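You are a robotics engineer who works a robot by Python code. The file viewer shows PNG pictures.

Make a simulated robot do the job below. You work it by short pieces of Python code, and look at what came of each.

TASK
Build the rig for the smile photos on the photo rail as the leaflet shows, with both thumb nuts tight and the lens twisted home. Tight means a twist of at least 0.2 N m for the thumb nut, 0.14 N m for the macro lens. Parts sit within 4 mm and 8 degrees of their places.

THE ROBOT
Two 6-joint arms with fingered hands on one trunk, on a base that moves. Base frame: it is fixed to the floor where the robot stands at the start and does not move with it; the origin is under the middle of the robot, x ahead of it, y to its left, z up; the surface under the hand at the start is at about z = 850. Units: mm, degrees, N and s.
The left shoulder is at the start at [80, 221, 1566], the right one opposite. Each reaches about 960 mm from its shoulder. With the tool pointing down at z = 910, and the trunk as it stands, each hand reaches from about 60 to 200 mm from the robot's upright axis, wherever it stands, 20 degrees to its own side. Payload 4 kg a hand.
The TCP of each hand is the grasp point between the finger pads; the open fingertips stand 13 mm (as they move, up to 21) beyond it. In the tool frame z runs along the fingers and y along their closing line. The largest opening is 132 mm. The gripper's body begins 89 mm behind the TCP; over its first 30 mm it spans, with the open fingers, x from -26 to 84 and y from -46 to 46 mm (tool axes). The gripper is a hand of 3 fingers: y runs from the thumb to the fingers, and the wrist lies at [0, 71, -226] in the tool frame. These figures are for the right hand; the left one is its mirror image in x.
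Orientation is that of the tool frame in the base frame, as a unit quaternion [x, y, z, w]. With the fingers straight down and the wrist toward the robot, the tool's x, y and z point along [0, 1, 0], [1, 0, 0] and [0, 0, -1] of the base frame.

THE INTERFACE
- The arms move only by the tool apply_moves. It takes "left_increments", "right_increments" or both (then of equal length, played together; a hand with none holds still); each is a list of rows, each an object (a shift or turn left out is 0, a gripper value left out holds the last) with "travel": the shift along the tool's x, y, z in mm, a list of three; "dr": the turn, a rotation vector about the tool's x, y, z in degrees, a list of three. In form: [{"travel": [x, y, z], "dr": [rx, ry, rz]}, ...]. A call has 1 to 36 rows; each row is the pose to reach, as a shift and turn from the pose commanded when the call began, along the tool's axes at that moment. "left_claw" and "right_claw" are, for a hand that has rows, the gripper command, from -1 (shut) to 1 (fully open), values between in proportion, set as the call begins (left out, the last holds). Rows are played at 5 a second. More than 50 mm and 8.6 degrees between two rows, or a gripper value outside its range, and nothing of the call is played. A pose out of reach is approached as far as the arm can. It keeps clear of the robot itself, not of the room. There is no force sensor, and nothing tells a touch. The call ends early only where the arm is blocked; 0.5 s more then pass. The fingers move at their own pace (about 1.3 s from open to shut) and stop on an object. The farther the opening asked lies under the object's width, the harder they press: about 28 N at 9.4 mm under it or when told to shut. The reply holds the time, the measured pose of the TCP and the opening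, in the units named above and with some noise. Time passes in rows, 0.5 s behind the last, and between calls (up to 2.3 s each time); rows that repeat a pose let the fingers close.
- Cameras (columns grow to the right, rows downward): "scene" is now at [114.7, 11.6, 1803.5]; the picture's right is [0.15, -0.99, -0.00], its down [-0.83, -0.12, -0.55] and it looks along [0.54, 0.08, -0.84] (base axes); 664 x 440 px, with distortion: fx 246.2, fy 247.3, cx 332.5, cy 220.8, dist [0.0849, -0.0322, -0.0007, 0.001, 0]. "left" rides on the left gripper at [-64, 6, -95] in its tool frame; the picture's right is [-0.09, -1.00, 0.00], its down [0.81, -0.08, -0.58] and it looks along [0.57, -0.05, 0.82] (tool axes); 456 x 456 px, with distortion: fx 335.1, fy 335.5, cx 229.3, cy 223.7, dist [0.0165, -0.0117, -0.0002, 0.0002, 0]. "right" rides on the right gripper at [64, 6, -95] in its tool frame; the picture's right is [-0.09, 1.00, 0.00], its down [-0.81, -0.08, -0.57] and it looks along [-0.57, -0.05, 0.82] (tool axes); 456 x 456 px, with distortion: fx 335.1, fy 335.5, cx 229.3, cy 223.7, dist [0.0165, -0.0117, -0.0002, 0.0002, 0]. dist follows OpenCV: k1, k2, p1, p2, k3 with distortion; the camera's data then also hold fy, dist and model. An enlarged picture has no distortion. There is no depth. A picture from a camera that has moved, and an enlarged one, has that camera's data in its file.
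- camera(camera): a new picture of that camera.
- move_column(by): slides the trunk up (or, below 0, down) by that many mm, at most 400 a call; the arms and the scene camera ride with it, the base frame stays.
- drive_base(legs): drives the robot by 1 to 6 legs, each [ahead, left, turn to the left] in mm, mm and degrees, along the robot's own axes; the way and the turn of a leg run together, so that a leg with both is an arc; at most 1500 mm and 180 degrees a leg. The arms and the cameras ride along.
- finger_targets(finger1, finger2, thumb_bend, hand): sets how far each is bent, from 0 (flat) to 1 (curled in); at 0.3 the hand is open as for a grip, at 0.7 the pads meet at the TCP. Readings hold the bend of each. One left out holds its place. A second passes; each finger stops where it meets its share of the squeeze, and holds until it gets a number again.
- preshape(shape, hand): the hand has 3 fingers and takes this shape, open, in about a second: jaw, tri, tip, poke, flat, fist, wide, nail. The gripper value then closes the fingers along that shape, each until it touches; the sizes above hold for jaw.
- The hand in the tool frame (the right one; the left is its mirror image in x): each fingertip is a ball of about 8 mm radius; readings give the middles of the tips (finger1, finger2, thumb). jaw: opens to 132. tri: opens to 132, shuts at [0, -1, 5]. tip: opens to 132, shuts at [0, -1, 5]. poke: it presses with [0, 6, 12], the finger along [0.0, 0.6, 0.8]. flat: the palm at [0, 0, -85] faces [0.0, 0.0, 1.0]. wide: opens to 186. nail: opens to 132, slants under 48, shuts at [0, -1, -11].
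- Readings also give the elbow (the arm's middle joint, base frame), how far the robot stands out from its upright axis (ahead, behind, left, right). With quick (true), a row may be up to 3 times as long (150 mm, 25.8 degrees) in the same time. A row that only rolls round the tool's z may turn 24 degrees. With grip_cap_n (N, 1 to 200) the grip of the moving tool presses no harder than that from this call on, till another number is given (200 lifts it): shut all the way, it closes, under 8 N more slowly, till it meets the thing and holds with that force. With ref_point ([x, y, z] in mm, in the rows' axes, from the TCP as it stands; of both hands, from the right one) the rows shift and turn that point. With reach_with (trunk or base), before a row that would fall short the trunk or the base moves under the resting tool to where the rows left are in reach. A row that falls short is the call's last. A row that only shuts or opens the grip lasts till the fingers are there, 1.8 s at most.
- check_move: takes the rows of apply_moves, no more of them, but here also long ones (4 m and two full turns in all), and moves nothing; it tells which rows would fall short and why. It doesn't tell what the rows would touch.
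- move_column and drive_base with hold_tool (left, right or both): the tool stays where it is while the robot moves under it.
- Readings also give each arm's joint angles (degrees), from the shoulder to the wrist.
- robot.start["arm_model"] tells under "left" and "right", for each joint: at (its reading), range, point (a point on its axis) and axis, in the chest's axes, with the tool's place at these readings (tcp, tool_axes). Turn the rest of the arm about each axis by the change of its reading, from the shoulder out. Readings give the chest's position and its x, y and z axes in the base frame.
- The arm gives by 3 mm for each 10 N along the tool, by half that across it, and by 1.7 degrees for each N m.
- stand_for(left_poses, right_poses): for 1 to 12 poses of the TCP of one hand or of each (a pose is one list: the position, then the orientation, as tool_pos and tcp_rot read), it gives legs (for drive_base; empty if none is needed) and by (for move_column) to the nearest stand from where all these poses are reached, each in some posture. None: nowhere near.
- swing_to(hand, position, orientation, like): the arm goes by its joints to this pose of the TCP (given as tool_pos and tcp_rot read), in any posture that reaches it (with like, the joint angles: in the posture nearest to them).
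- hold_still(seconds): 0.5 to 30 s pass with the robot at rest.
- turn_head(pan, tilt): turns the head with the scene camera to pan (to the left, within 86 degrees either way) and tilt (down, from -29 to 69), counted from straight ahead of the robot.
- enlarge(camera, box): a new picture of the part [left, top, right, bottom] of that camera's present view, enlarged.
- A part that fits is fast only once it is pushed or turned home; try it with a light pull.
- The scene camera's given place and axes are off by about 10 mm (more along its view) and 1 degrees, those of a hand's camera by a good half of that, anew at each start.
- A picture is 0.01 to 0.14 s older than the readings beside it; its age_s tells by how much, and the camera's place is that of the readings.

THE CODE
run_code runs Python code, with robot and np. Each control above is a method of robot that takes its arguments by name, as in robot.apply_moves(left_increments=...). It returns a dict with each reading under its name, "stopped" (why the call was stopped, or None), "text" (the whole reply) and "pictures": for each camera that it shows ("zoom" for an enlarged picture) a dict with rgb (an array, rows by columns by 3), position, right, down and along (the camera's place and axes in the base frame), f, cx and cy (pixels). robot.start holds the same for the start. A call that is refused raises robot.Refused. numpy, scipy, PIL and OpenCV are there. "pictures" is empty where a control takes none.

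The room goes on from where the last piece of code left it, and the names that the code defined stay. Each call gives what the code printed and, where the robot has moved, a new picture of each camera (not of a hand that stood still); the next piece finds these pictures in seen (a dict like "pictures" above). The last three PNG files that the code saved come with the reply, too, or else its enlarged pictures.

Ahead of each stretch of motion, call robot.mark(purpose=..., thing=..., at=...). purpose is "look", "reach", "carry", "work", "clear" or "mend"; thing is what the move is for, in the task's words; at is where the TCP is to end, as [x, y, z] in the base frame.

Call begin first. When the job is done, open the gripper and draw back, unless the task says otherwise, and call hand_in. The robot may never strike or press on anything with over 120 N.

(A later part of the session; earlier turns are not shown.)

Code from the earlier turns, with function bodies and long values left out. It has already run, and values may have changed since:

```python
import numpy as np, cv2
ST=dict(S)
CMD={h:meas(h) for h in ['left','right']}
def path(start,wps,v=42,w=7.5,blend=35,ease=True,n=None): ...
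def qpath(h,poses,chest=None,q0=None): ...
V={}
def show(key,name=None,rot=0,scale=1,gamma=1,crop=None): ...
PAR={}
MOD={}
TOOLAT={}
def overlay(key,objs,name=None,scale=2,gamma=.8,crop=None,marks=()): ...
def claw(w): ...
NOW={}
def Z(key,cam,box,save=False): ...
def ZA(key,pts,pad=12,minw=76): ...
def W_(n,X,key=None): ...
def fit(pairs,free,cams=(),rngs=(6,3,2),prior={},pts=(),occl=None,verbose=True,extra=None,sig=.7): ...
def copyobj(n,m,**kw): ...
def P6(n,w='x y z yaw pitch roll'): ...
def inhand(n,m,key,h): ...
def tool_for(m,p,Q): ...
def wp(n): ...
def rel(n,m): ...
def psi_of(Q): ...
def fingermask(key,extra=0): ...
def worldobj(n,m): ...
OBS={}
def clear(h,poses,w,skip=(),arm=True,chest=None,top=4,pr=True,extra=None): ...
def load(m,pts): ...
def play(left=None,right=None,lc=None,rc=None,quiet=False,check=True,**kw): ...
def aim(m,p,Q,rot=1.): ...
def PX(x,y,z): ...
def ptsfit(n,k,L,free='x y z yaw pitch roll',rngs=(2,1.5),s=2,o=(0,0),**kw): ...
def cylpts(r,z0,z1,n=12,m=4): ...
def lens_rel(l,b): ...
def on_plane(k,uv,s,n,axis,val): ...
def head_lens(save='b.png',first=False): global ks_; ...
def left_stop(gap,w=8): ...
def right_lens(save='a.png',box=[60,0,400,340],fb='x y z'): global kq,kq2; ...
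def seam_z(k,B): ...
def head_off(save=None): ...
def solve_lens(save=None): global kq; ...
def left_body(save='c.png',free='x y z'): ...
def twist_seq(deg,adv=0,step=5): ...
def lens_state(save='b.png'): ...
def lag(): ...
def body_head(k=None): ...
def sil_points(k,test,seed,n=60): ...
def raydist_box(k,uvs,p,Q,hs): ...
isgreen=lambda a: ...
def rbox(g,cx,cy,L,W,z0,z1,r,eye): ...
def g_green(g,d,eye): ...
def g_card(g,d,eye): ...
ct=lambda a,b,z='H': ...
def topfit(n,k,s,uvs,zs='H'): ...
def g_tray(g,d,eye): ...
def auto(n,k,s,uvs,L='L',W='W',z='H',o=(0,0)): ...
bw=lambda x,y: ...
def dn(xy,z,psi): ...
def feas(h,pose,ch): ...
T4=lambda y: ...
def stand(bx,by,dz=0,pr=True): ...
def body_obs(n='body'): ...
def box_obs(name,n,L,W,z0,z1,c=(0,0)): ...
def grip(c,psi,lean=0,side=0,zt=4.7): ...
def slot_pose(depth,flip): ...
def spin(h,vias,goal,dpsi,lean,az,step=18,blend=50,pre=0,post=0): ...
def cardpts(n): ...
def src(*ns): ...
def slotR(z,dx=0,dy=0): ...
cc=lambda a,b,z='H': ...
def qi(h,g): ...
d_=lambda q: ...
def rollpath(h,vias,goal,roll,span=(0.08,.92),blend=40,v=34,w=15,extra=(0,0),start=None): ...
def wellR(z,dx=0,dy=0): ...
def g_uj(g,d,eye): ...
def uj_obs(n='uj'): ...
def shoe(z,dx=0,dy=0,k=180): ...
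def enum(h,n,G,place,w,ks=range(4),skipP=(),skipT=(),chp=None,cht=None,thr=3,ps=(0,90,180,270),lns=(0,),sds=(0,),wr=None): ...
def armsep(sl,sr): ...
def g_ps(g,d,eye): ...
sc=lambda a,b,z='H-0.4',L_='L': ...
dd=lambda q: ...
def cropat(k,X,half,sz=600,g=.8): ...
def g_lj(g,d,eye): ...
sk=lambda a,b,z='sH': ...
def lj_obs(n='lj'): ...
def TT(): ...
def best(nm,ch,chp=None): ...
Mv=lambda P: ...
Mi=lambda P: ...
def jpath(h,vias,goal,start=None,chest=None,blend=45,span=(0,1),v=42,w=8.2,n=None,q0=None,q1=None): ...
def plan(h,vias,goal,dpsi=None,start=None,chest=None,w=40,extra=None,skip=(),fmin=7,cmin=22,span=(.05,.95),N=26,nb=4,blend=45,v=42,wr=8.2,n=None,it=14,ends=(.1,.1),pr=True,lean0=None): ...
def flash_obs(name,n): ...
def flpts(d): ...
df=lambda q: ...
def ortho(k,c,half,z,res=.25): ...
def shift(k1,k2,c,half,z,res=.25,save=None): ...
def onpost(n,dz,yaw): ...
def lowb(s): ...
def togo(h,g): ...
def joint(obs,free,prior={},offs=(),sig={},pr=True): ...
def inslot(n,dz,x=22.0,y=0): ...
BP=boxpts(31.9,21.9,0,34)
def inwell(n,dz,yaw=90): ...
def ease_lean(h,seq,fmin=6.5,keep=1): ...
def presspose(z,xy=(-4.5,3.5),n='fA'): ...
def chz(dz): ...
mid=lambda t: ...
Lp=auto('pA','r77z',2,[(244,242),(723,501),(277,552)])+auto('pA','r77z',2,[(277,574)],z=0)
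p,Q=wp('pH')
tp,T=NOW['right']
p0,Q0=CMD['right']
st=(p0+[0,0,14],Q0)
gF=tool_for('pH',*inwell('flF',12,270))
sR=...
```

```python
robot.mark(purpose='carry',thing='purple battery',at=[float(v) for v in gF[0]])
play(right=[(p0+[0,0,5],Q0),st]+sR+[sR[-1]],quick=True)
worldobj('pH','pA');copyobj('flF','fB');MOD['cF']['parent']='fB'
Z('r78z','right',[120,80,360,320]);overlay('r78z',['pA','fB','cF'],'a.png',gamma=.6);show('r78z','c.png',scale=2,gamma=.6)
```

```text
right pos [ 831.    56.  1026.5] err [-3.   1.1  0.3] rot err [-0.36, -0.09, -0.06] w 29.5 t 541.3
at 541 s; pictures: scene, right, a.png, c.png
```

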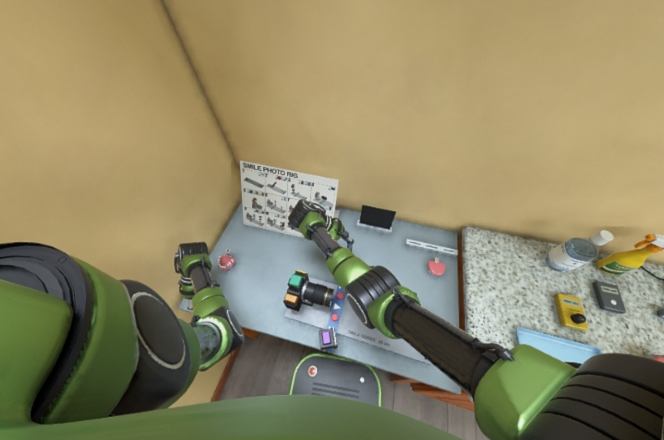

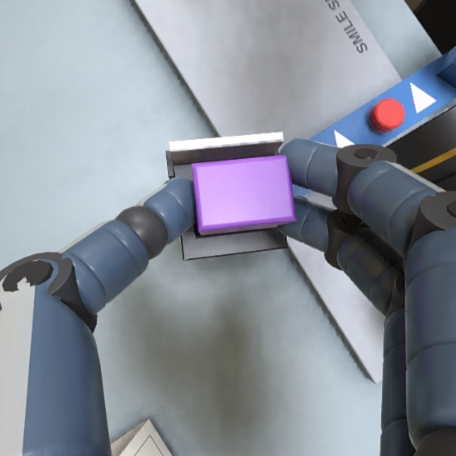

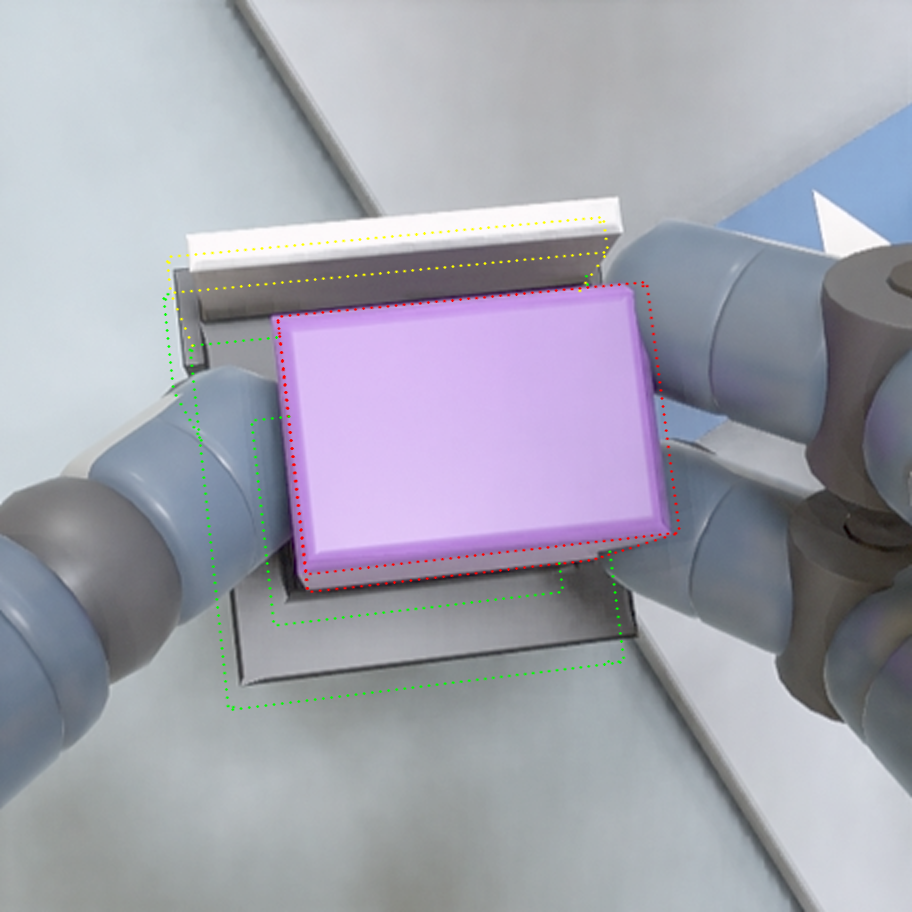

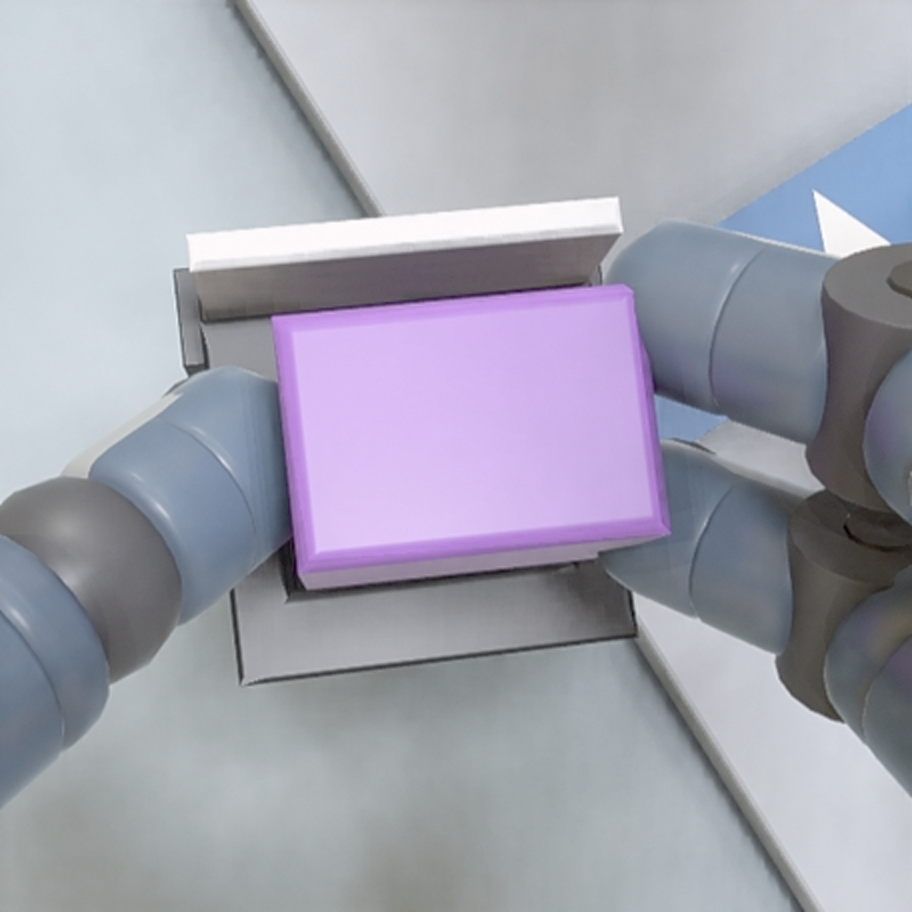

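```python
Lp=auto('pA','r78z',2,[(272,316),(671,535),(298,574)])+auto('pA','r78z',2,[(306,590)],z=0)
fingermask('r78z');ptsfit('pA','r78z',Lp,prior={'pA.z':.5,'pA.pitch':1.,'pA.roll':1.},rngs=(2,1.5))
Lf=flpts({'tbp':(241,686),'tbm':(637,637),'hfp':(174,269),'tfp':(202,322)})+[(PX('wx0','wy','H'),285,603)]
Lc=[(ct(-1,1),617,197),(ct(1,1),622,232),(ct(-1,-1),186,234),(ct(1,-1),190,272)]
joint([('fB','r78z',2,Lf),('cF','r78z',2,Lc)],P6('fB','x y z yaw')+P6('cF','x y z'),prior={'fB.z':1.5,'cF.x':.5,'cF.y':.4,'cF.z':1.})
print(rel('pA','fB'));inhand('pA','pH','r78z','right')
overlay('r78z',['pA','fB','cF'],'a.png',gamma=.6)
```

```text
pA.x=827.99(0.09)  pA.y=54.04(0.07)  pA.z=1003.73(0.18)  pA.yaw=141.99(0.12)  pA.pitch=-0.21(0.22)  pA.roll=0.43(0.09)
pA/r78z n76 m0.09
fB.x=826.08(0.09)  fB.y=50.14(0.10)  fB.z=922.75(0.41)  fB.yaw=-127.73(0.13)  cF.x=22.19(0.18)  cF.y=-0.28(0.14)  cF.z=21.06(0.54) offs [] 
res [0.2 0.9 1.  0.2 1.4 0.4 0.5 1.1 0.8]
(array([-4.2, -0.9, 81. ]), array([-90.3,  -0.2,   0.4]))
at 541 s; pictures: a.png
```

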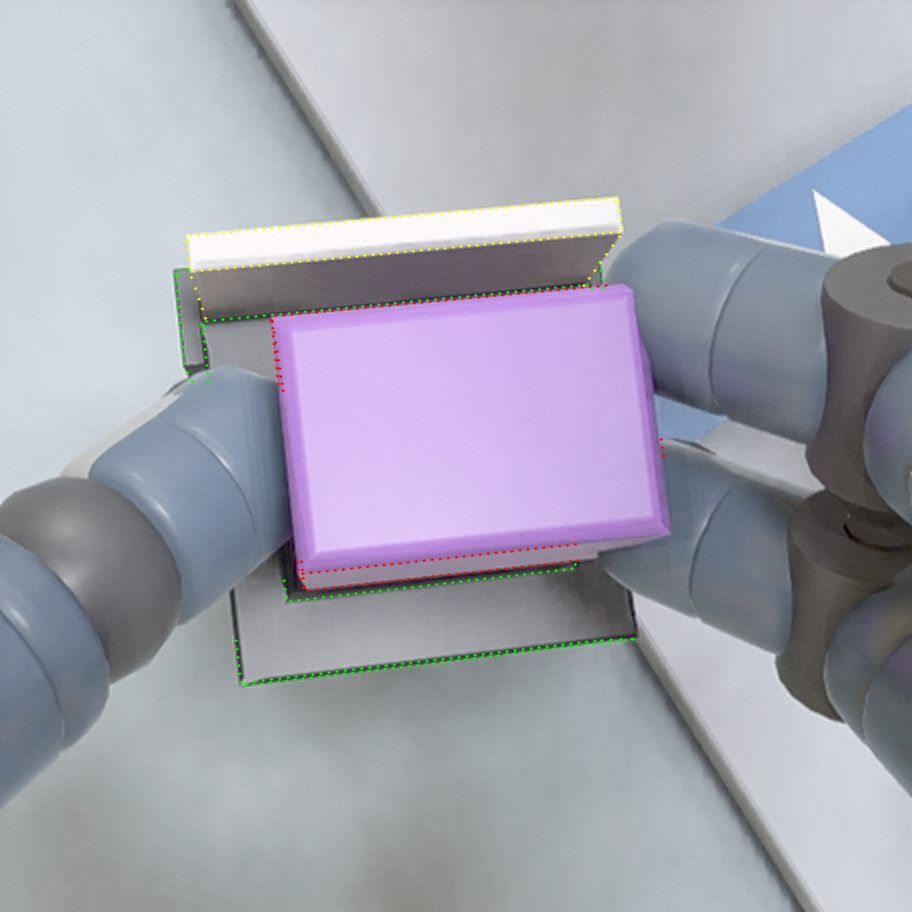

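```python
g1=aim('pH',*inwell('fB',2,270));g2=aim('pH',*inwell('fB',-5.5,270))
robot.mark(purpose='carry',thing='purple battery',at=[float(v) for v in g2[0]])
play(right=path(CMD['right'],[g1,g2],v=4.5,blend=2))
worldobj('pH','pA');print(rel('pA','fB'),ST['right_fingertips'])
Z('r79z','right',[120,80,360,320]);overlay('r79z',['pA','fB','cF'],'a.png',gamma=.6);show('r79z','c.png',scale=2,gamma=.6)
```

```text
right pos [ 833.6   54.  1010.4] err [-0.1  0.8  1.3] rot err [0.02, -0.16, 0.19] w 29.0 t 542.8
(array([-4.6,  2.4, 64.9]), array([-89.8,  -0.2,  -0.3])) [[11.6, 21.3, 3.7], [-12.3, 19.9, 4.0], [-0.3, -21.9, 4.0]]
at 543 s; pictures: scene, right, a.png, c.png
```

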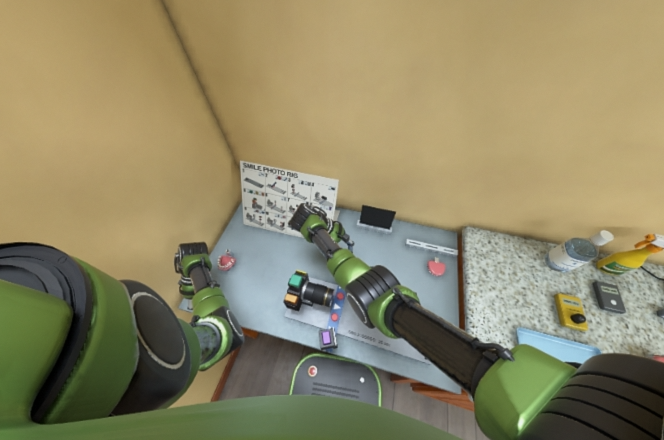

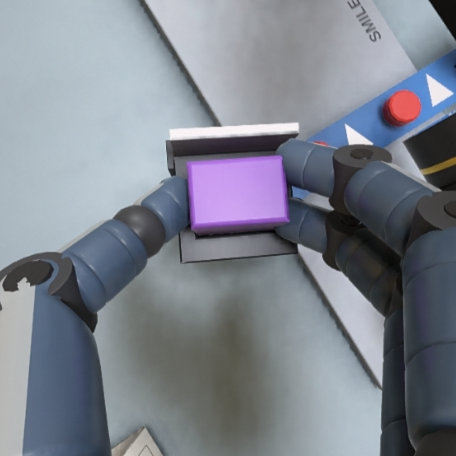

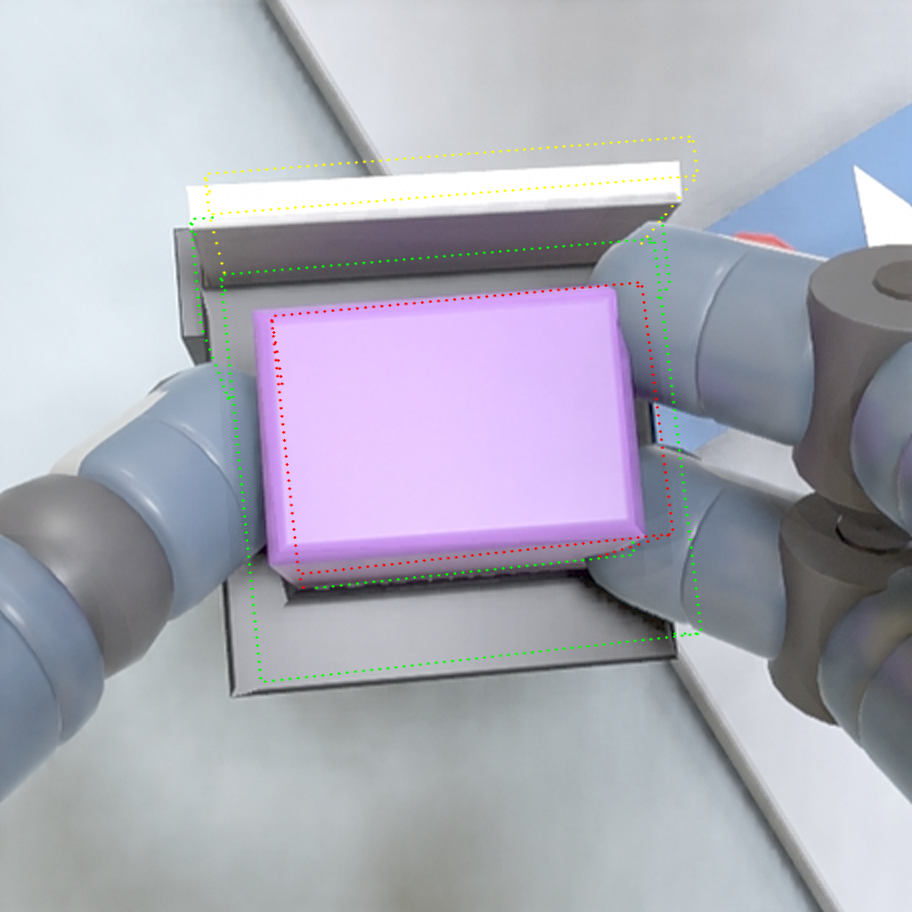

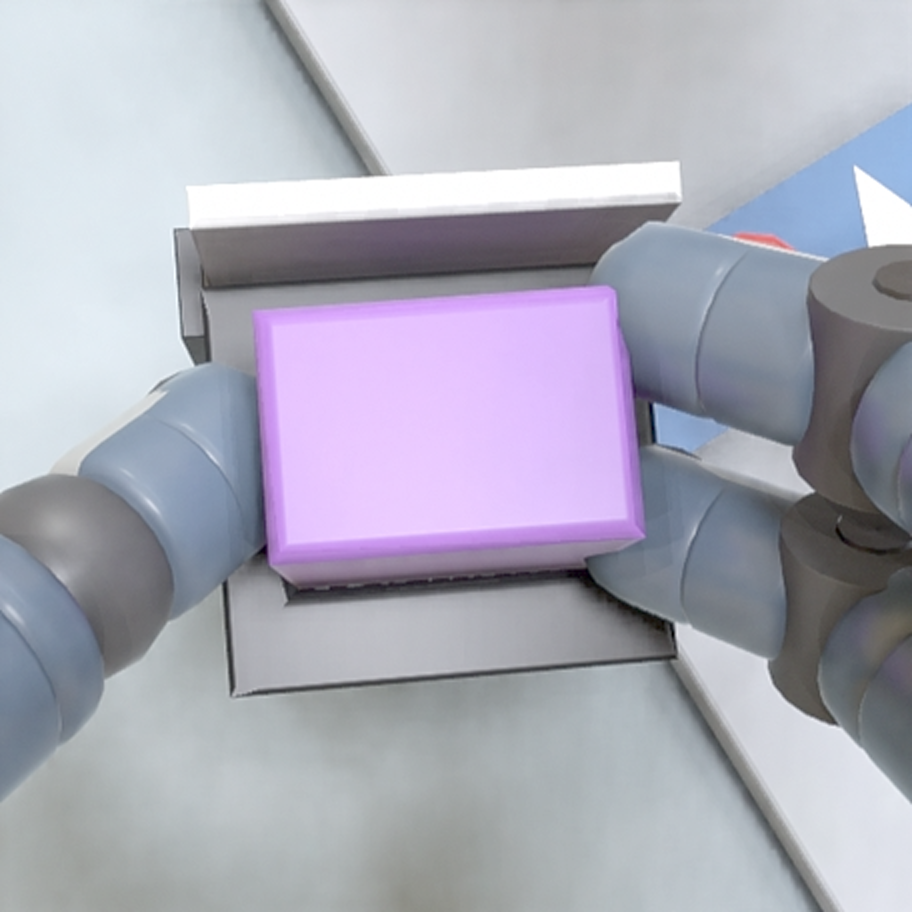

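```python
Lp=auto('pA','r79z',2,[(252,310),(645,539),(270,565)])
Lf=flpts({'tbp':(231,697),'tbm':(678,658),'hfp':(174,229),'tfp':(202,288)})+[(PX('wx0','wy','H'),284,606)]
Lc=[(ct(-1,1),679,161),(ct(1,1),682,201),(ct(-1,-1),186,186),(ct(1,-1),190,228)]
joint([('fB','r79z',2,Lf),('cF','r79z',2,Lc)],P6('fB','x y z yaw pitch roll'),prior={'fB.z':1.5,'fB.pitch':1.5,'fB.roll':1.5})
fingermask('r79z');ptsfit('pA','r79z',Lp,prior={'pA.z':1,'pA.pitch':2.,'pA.roll':1.5},rngs=(2,1.5))
print(rel('pA','fB'))
overlay('r79z',['pA','fB','cF'],'a.png',gamma=.6)
```

```text
fB.x=829.53(0.53)  fB.y=49.96(0.45)  fB.z=923.34(0.22)  fB.yaw=-129.16(0.14)  fB.pitch=0.03(0.39)  fB.roll=0.27(0.39) offs [] 
res [0.8 1.5 0.3 0.4 1.5 0.3 0.4 0.3 0.8]
pA.x=830.89(0.41)  pA.y=51.61(0.34)  pA.z=986.54(0.22)  pA.yaw=140.53(0.21)  pA.pitch=-2.56(0.98)  pA.roll=-0.48(0.11)
pA/r79z n66 m0.19
(array([-2.2,  0.3, 63.2]), array([-90.3,  -2.8,  -0.5]))
at 543 s; pictures: a.png
```

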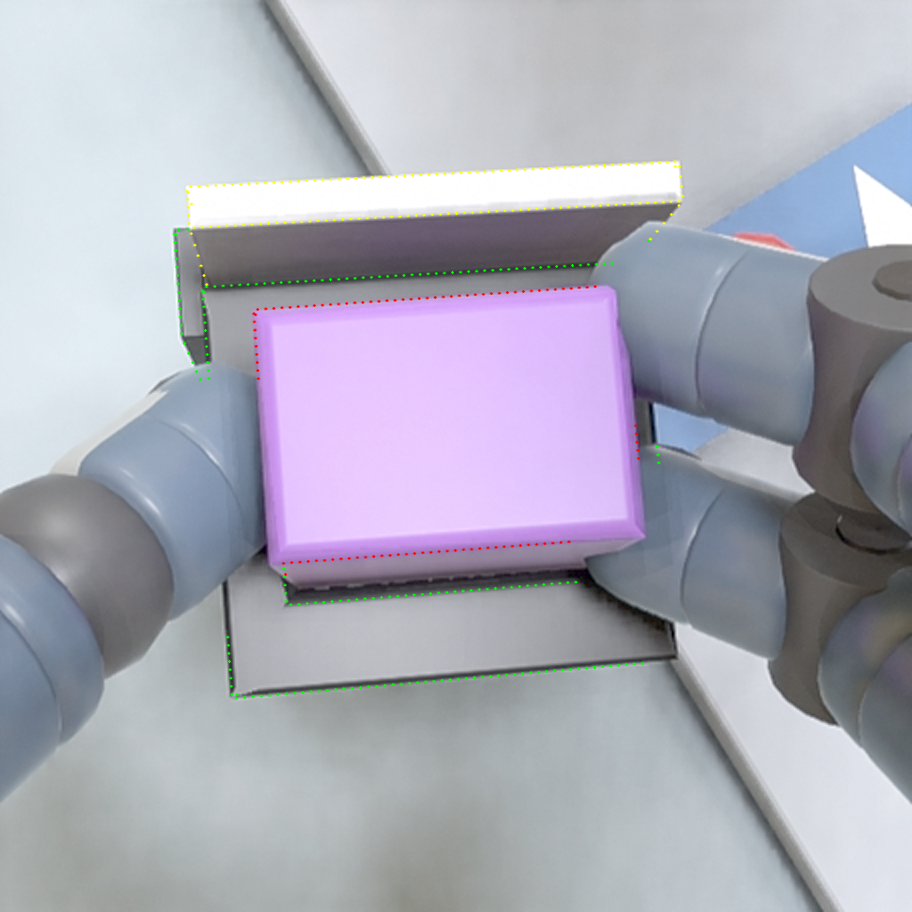

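```python
p0,Q0=CMD['right'];up=p0+wp('fB')[1]@[3,2,0]+[0,0,32];print(qi('right',(up,Q0)))
robot.mark(purpose='clear',thing='purple battery',at=[float(v) for v in up])
play(right=[(p0,Q0),(p0+[0,0,1.5],Q0),(p0+[0,0,10],Q0),(p0+[0,0,23],Q0),(up,Q0)],rc=claw(44))
copyobj('bN','bF',parent='fB')
Z('r80z','right',[120,80,360,320]);overlay('r80z',['pA','bF','fB'],'a.png',gamma=.6);show('r80z','c.png',scale=2,gamma=.6)
```

```text
([-40.0, 35.0, 0.0, 49.0, -43.0, -105.0, -124.0], 9.7)
right pos [ 831.9   48.9 1042.3] err [-1.6 -0.7  1.2] rot err [0.07, -0.18, 0.19] w 44.2 t 545.1
at 545 s; pictures: scene, right, a.png, c.png
```

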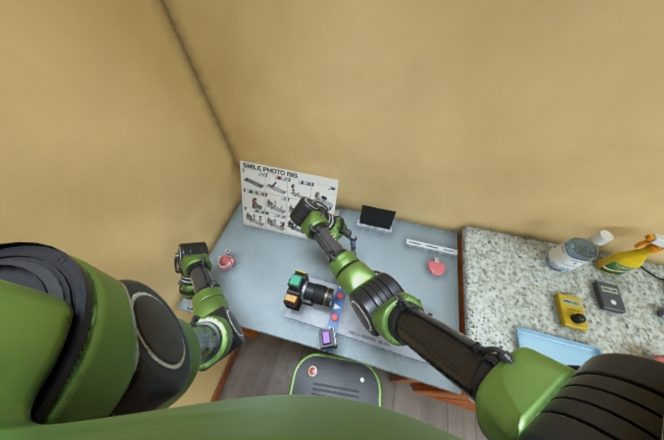

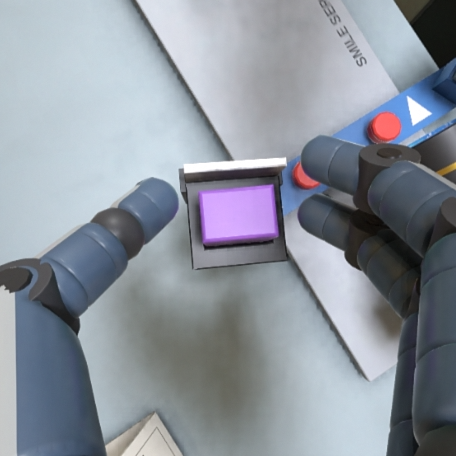

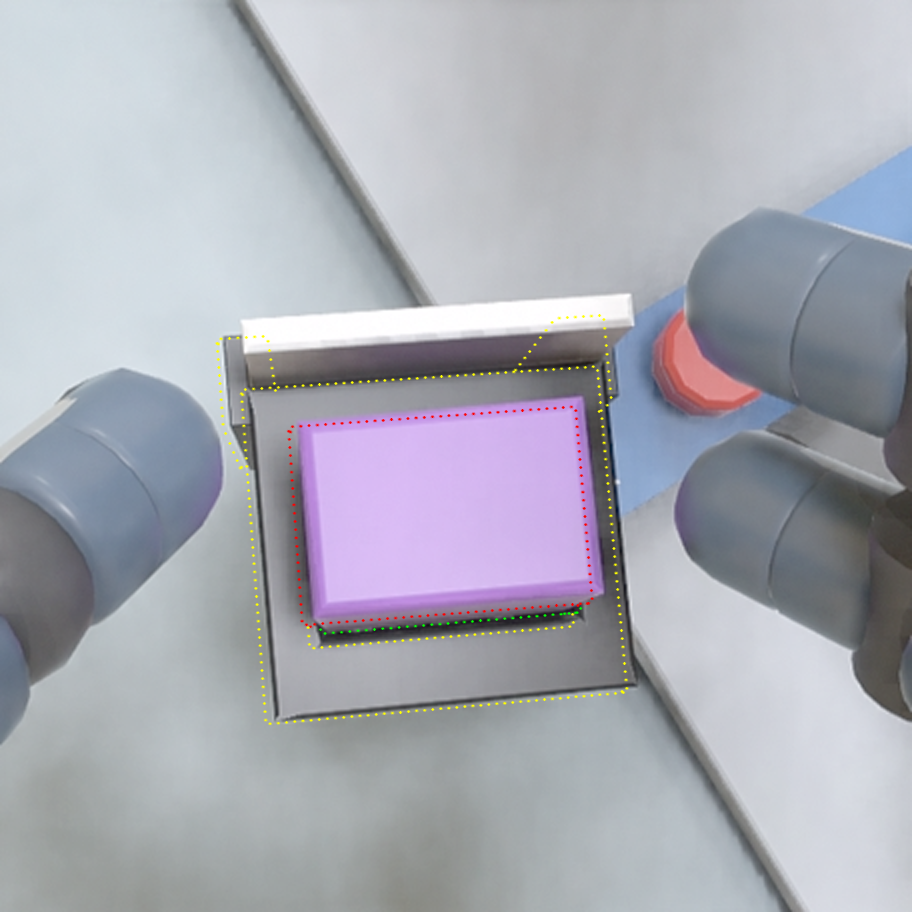

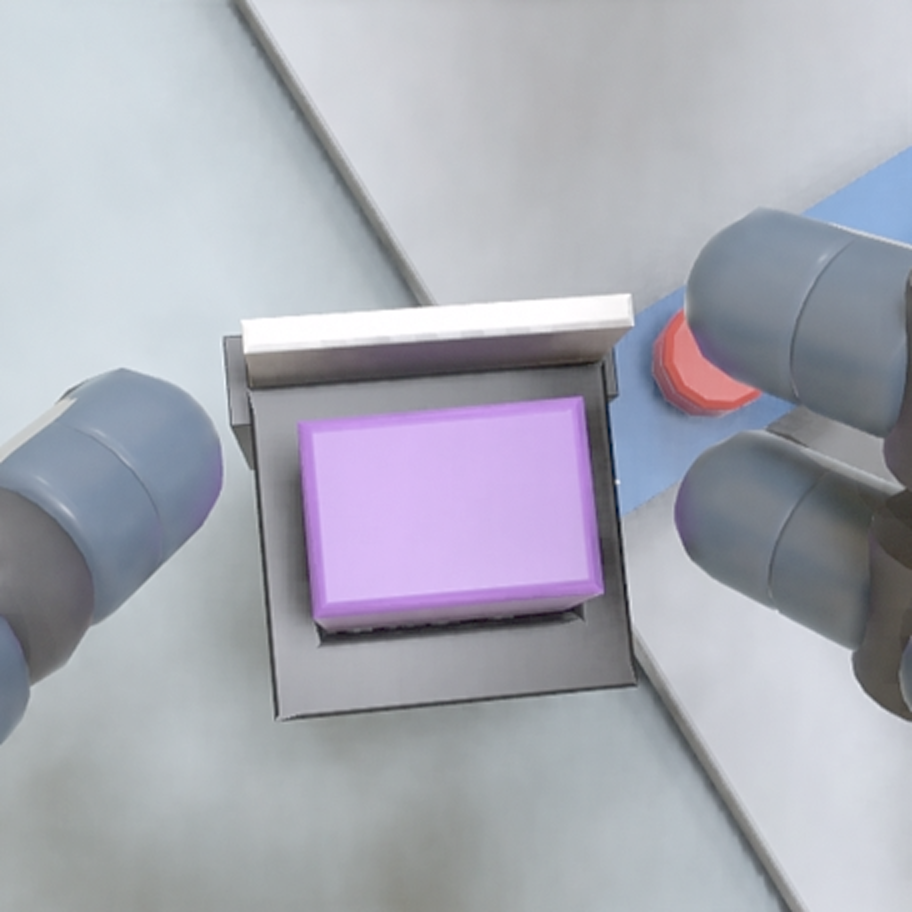

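```python
Lf=flpts({'tbp':(276,722),'tbm':(638,685),'hfp':(222,336),'tfp':(247,390),'tfm':(605,361)})+[(PX('wx0','wy','H'),318,647),(PX('wx0','-wy','H'),585,621)]
Lc=[(ct(-1,1),631,293),(ct(1,1),635,326),(ct(-1,-1),241,320),(ct(1,-1),244,354)]
Lp=auto('pA','r80z',2,[(298,422),(583,396),(604,594),(315,622)])
joint([('fB','r80z',2,Lf),('cF','r80z',2,Lc),('pA','r80z',2,Lp)],P6('fB','x y z yaw')+P6('pA','x y z yaw pitch roll'),prior={'fB.z':1.5,'pA.pitch':2,'pA.roll':2})
print(rel('pA','fB'))
f2=np.array([-12.2,9.6,5.3]);tp,T=NOW['right'];p0,Q0=CMD['right']
print('finger now',wp('fB')[1].T@(tp+T@f2-wp('fB')[0]))
def presspose(z,xy=(-3.2,-2.),n='fB'): return p0+(W_(n,[xy[0],xy[1],z+8.2])-(tp+T@f2)),Q0
for z in (101,82): print(presspose(z)[0]-p0,qi('right',presspose(z)));clear('right',[presspose(z)],4)
```

```text
fB.x=828.44(0.08)  fB.y=50.56(0.06)  fB.z=923.43(0.31)  fB.yaw=-128.56(0.12)  pA.x=829.49(1.00)  pA.y=51.53(0.97)  pA.z=986.85(0.67)  pA.yaw=141.65(0.28)  pA.pitch=-2.24(1.68)  pA.roll=0.08(1.69) offs [] 
res [0.8 1.5 1.7 1.1 1.3 1.2 1.2 0.8 1.5 0.5 1.3 0.9 0.8 0.6 0.6]
(array([-1.4,  0.5, 63.4]), array([-89.8,  -2.5,   0.1]))
finger now [ -7.3  -6.7 108.5]
[ 1.1 -6.1  0.7] ([-40.0, 34.0, 0.0, 50.0, -43.0, -105.0, -125.0], 9.7)
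clear right [('cardF', (21.9, 't0', 0)), ('flashF', (32.2, 'f0', 0)), ('flashFh', (41.9, 'f0', 0)), ('postF', (84.7, 'f0', 0))]
[  1.2  -6.2 -18.3] ([-40.0, 35.0, 0.0, 45.0, -42.0, -102.0, -122.0], 12.7)
clear right [('cardF', (7.7, 't0', 0)), ('flashF', (13.2, 'f0', 0)), ('flashFh', (25.0, 'f0', 0)), ('postF', (65.7, 'f0', 0))]
at 545 s; pictures: none, as the robot has not moved
```

```python
a=presspose(102.5)[0];robot.mark(purpose='work',thing='purple battery',at=[float(v) for v in presspose(81.5)[0]])
play(right=[((p0+a)/2+[0,0,.8],Q0),(a,Q0)]+[presspose(z) for z in (100,96,91.5,87,83.5,81.5)],rc=claw(4))
print(ST['right_fingertips'])
Z('r81z','right',[120,80,360,320]);overlay('r81z',['bF','fB','cF'],'a.png',gamma=.6)
V['l81']=robot.camera(camera='left')['pictures']['left'];TOOLAT['l81']=dict(NOW)
```

```text
right pos [ 832.    46.3 1024.6] err [-2.7  2.8  2.2] rot err [0.18, 0.22, 0.21] w 9.4 t 547.3
[[11.6, 1.1, 1.8], [-12.0, 10.9, 1.9], [0.1, 0.3, -3.1]]
at 547 s; pictures: scene, right, a.png
```

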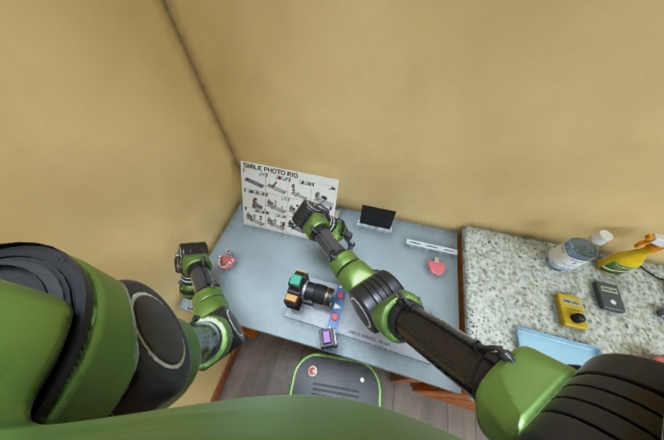

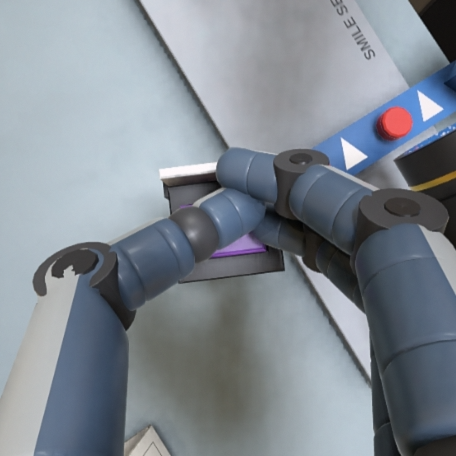

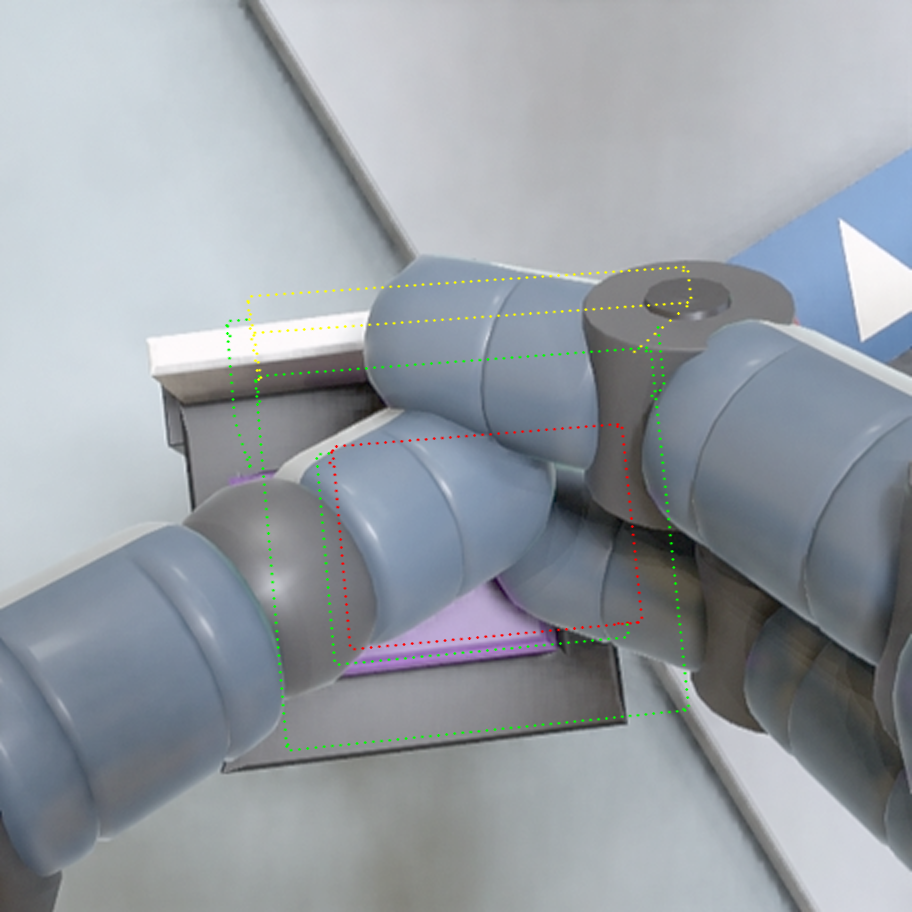

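```python
print(ST['right_fingertips'],[k for k in ST if 'bend' in k or 'finger' in k]);print({k:ST[k] for k in ST if 'bend' in k})
V['r81']=robot.camera(camera='right')['pictures']['right'];TOOLAT['r81']=dict(NOW)
overlay('r81',['rail','bar','fB'],'a.png',gamma=.7)
ZA('s81',np.array([W_('rail',[a,b,0]) for a in(-230,280) for b in (-140,140)]),pad=3)
overlay('s81',['rail','bar','flN','pM'],'b.png',scale=2)
copyobj('fB','fC');Lf=flpts({'tbp':(222,772),'tbm':(627,723),'tfp':(181,405),'hfp':(162,388)})+[(PX('wx0','-wy','H'),565,652)]
copyobj('cF','cC',parent='fC');Lc=[(ct(-1,-1),147,339),(ct(1,-1),151,376)]
joint([('fC','r81z',2,Lf),('cC','r81z',2,Lc)],P6('fC','x y z yaw pitch roll'),prior={'fC.z':1.5,'fC.x':3,'fC.y':3});print(rel('fC','fB'))
tp,T=NOW['right'];p,Q=wp('fC');print([Q.T@(tp+T@np.array(f)-p) for f in ST['right_fingertips']])
```

```text
[[11.6, 1.1, 1.8], [-12.0, 10.9, 1.9], [0.1, 0.3, -3.1]] ['left_bend', 'left_fingertips', 'right_bend', 'right_fingertips']
{'left_bend': [0.55, 0.54, 0.54], 'right_bend': [0.74, 0.7, 0.84]}
fC.x=833.90(0.64)  fC.y=58.04(0.62)  fC.z=921.30(0.39)  fC.yaw=-126.42(0.16)  fC.pitch=6.53(0.52)  fC.roll=-7.19(0.53) offs [] 
res [ 4.1  1.2 10.3  8.6  3.3  0.7  2.8]
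(array([-9.3, -0.4, -2.1]), array([ 2.1,  6.5, -7.5]))
[array([  8.1,  -9.4, 110.7]), array([ -9.1, -18. ,  93.9]), array([ -3.4,  -7.7, 106. ])]
at 547 s; pictures: a.png, b.png
```

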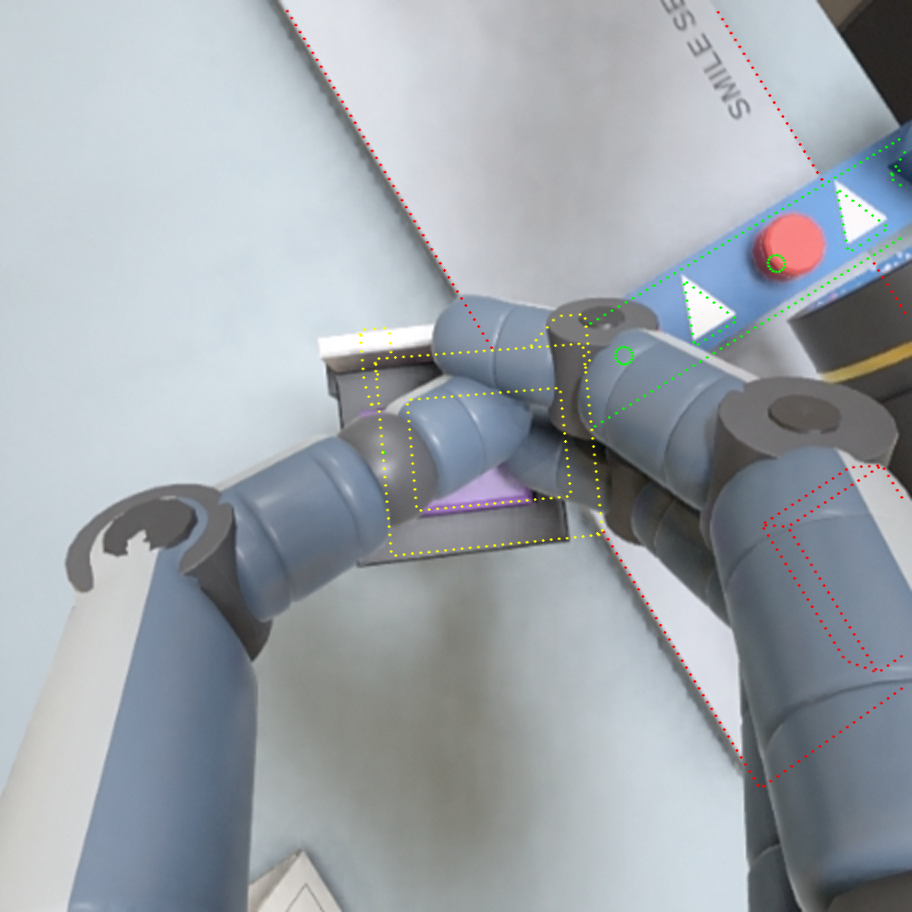

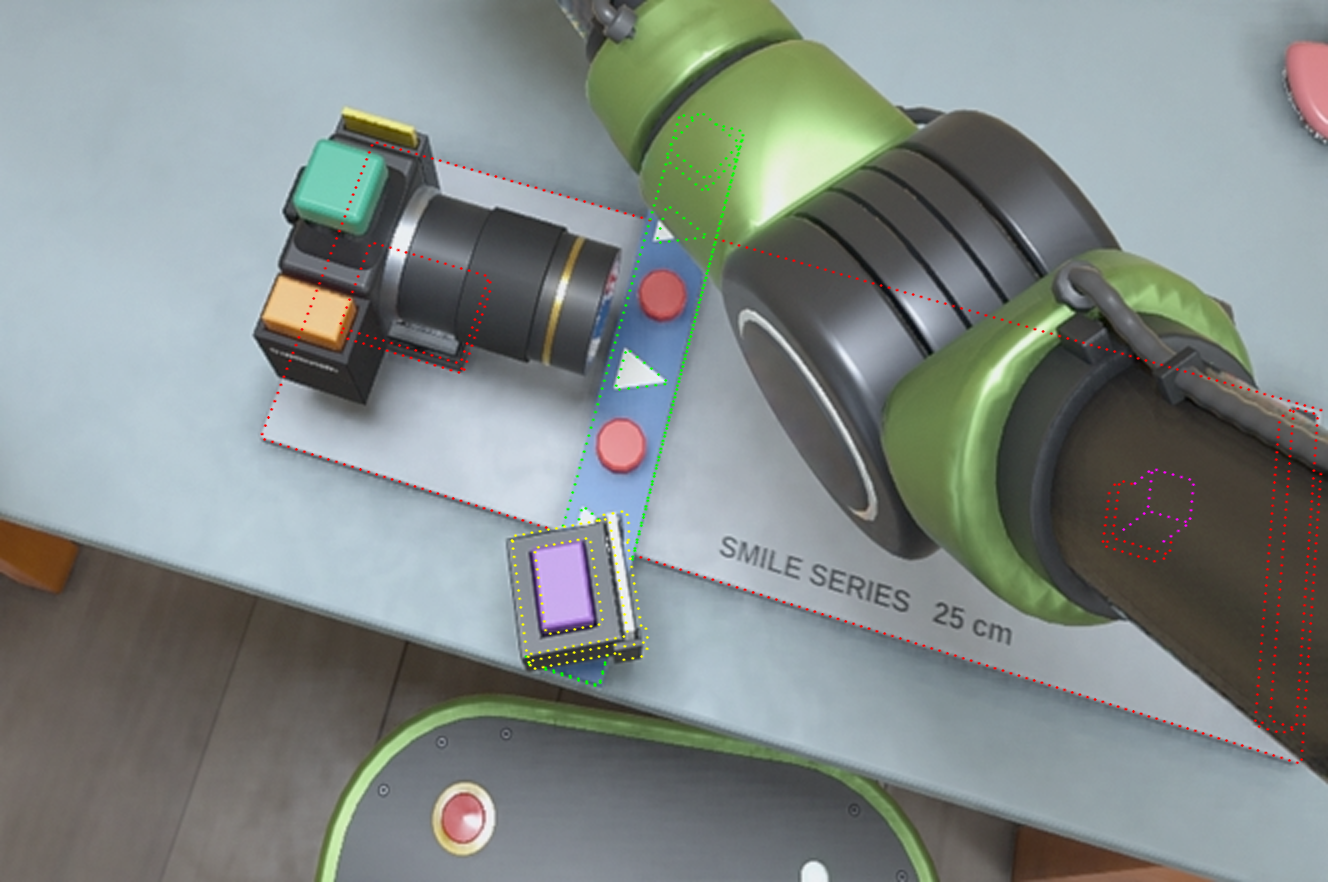

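```python
p0,Q0=CMD['right'];d=wp('fB')[1]@[0,-1.5,0]
robot.mark(purpose='mend',thing='purple battery',at=[float(v) for v in p0+[0,0,12]])
play(right=[(p0+d*.5+[0,0,3],Q0),(p0+d+[0,0,7],Q0),(p0+d+[0,0,12],Q0)],rc=claw(16))
print(ST['right_fingertips'])
Z('r82z','right',[120,80,360,320]);overlay('r82z',['bF','fB','cF'],'a.png',gamma=.6);show('r82z','c.png',scale=2,gamma=.6)
```

```text
right pos [ 831.7   45.6 1034.7] err [-1.8  1.2  0.3] rot err [-0.04, -0.1, 0.21] w 15.4 t 548.6
[[11.9, 15.6, 5.0], [-11.7, 16.7, 6.1], [0.1, -17.5, 4.3]]
at 549 s; pictures: scene, right, a.png, c.png
```

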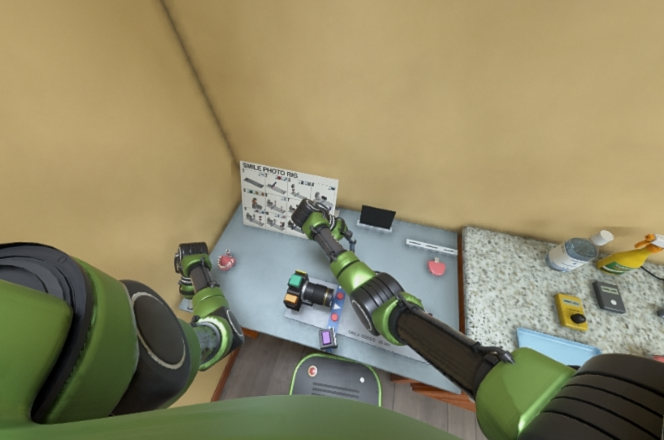

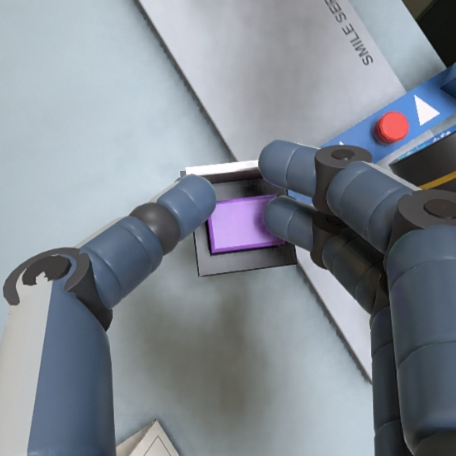

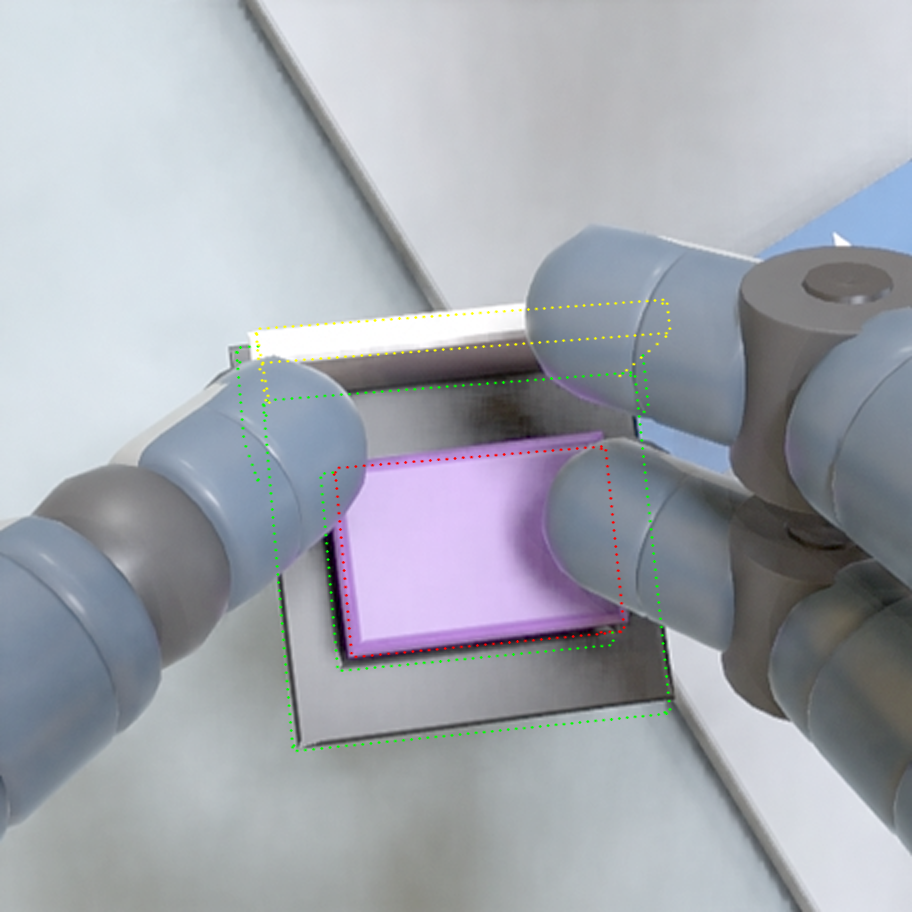

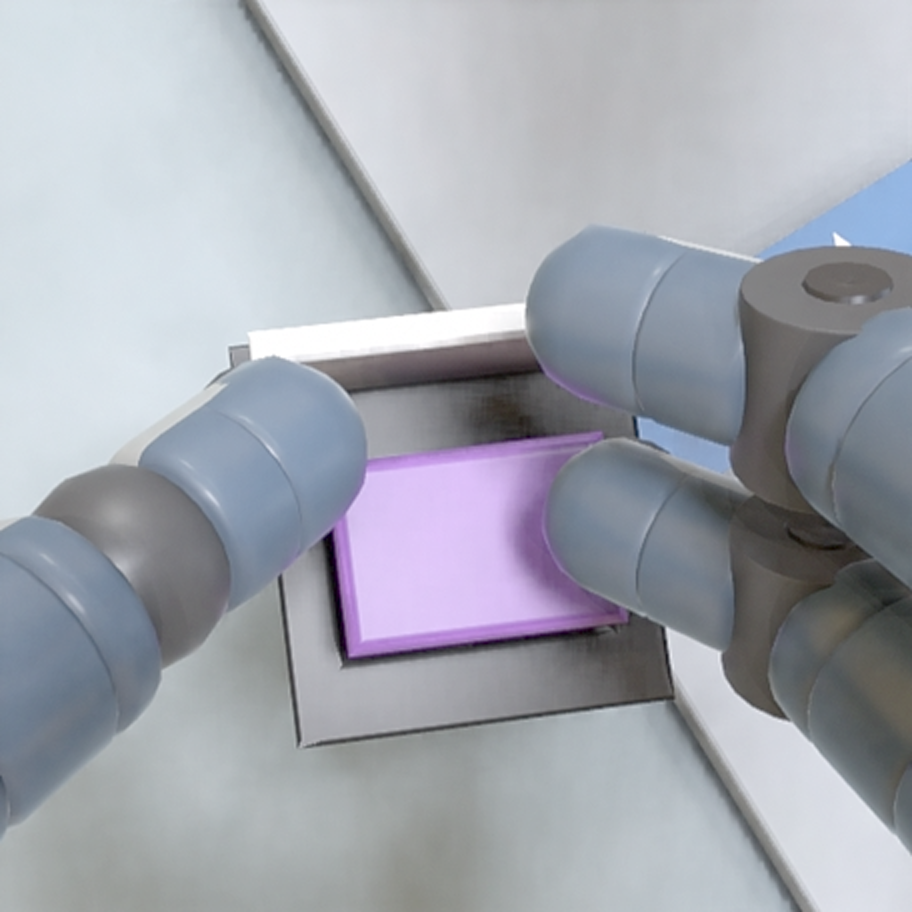

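```python
Lf=flpts({'tbp':(299,749),'tbm':(675,699),'hfp':(228,346)})+[(PX('wx0','wy','H'),341,669)]
Lc=[(ct(-1,-1),247,331)]
PAR['pA.z']=PAR['fB.z']+50;PAR['pA.pitch']=PAR['pA.roll']=0
Lp=auto('pA','r82z',2,[(349,659),(629,623),(602,431)])
joint([('fB','r82z',2,Lf),('cF','r82z',2,Lc),('pA','r82z',2,Lp)],P6('fB','x y z yaw')+P6('pA','x y z yaw'),prior={'fB.z':1.5})
print(rel('pA','fB'))
fingermask('r82z');fit([('pA','r82z'),('fB','r82z')],P6('fB','x y z yaw')+P6('pA','x y z yaw'),rngs=(2,1.5),occl=['pA','fB','cF']);print(rel('pA','fB'))
overlay('r82z',['pA','fB','cF'],'a.png',gamma=.6)
tp,T=NOW['right'];p,Q=wp('fB');print([Q.T@(tp+T@np.array(f)-p) for f in ST['right_fingertips']])
```

```text
fB.x=827.98(0.09)  fB.y=49.87(0.10)  fB.z=923.63(0.44)  fB.yaw=-126.57(0.17)  pA.x=830.33(0.16)  pA.y=52.16(0.12)  pA.z=975.99(0.81)  pA.yaw=143.57(0.33) offs [] 
res [0.6 0.4 1.5 0.4 1.5 0.3 0.5 0.4]
(array([-3.3,  0.8, 52.4]), array([-89.9,  -0.3,   0. ]))
fB.x=828.06(0.04)  fB.y=49.67(0.04)  fB.z=923.96(0.24)  fB.yaw=-126.67(0.11)  pA.x=830.28(0.05)  pA.y=52.03(0.05)  pA.z=975.93(0.40)  pA.yaw=143.41(0.22)
pA/r82z n40 m0.15 | fB/r82z n79 m0.23
(array([-3.2,  0.6, 52. ]), array([-89.9,  -0.3,   0. ]))
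[array([ 12.8,  -9.8, 116.5]), array([ -4.9, -12. , 101. ]), array([  5.2,  22.5, 105. ])]
at 549 s; pictures: a.png
```

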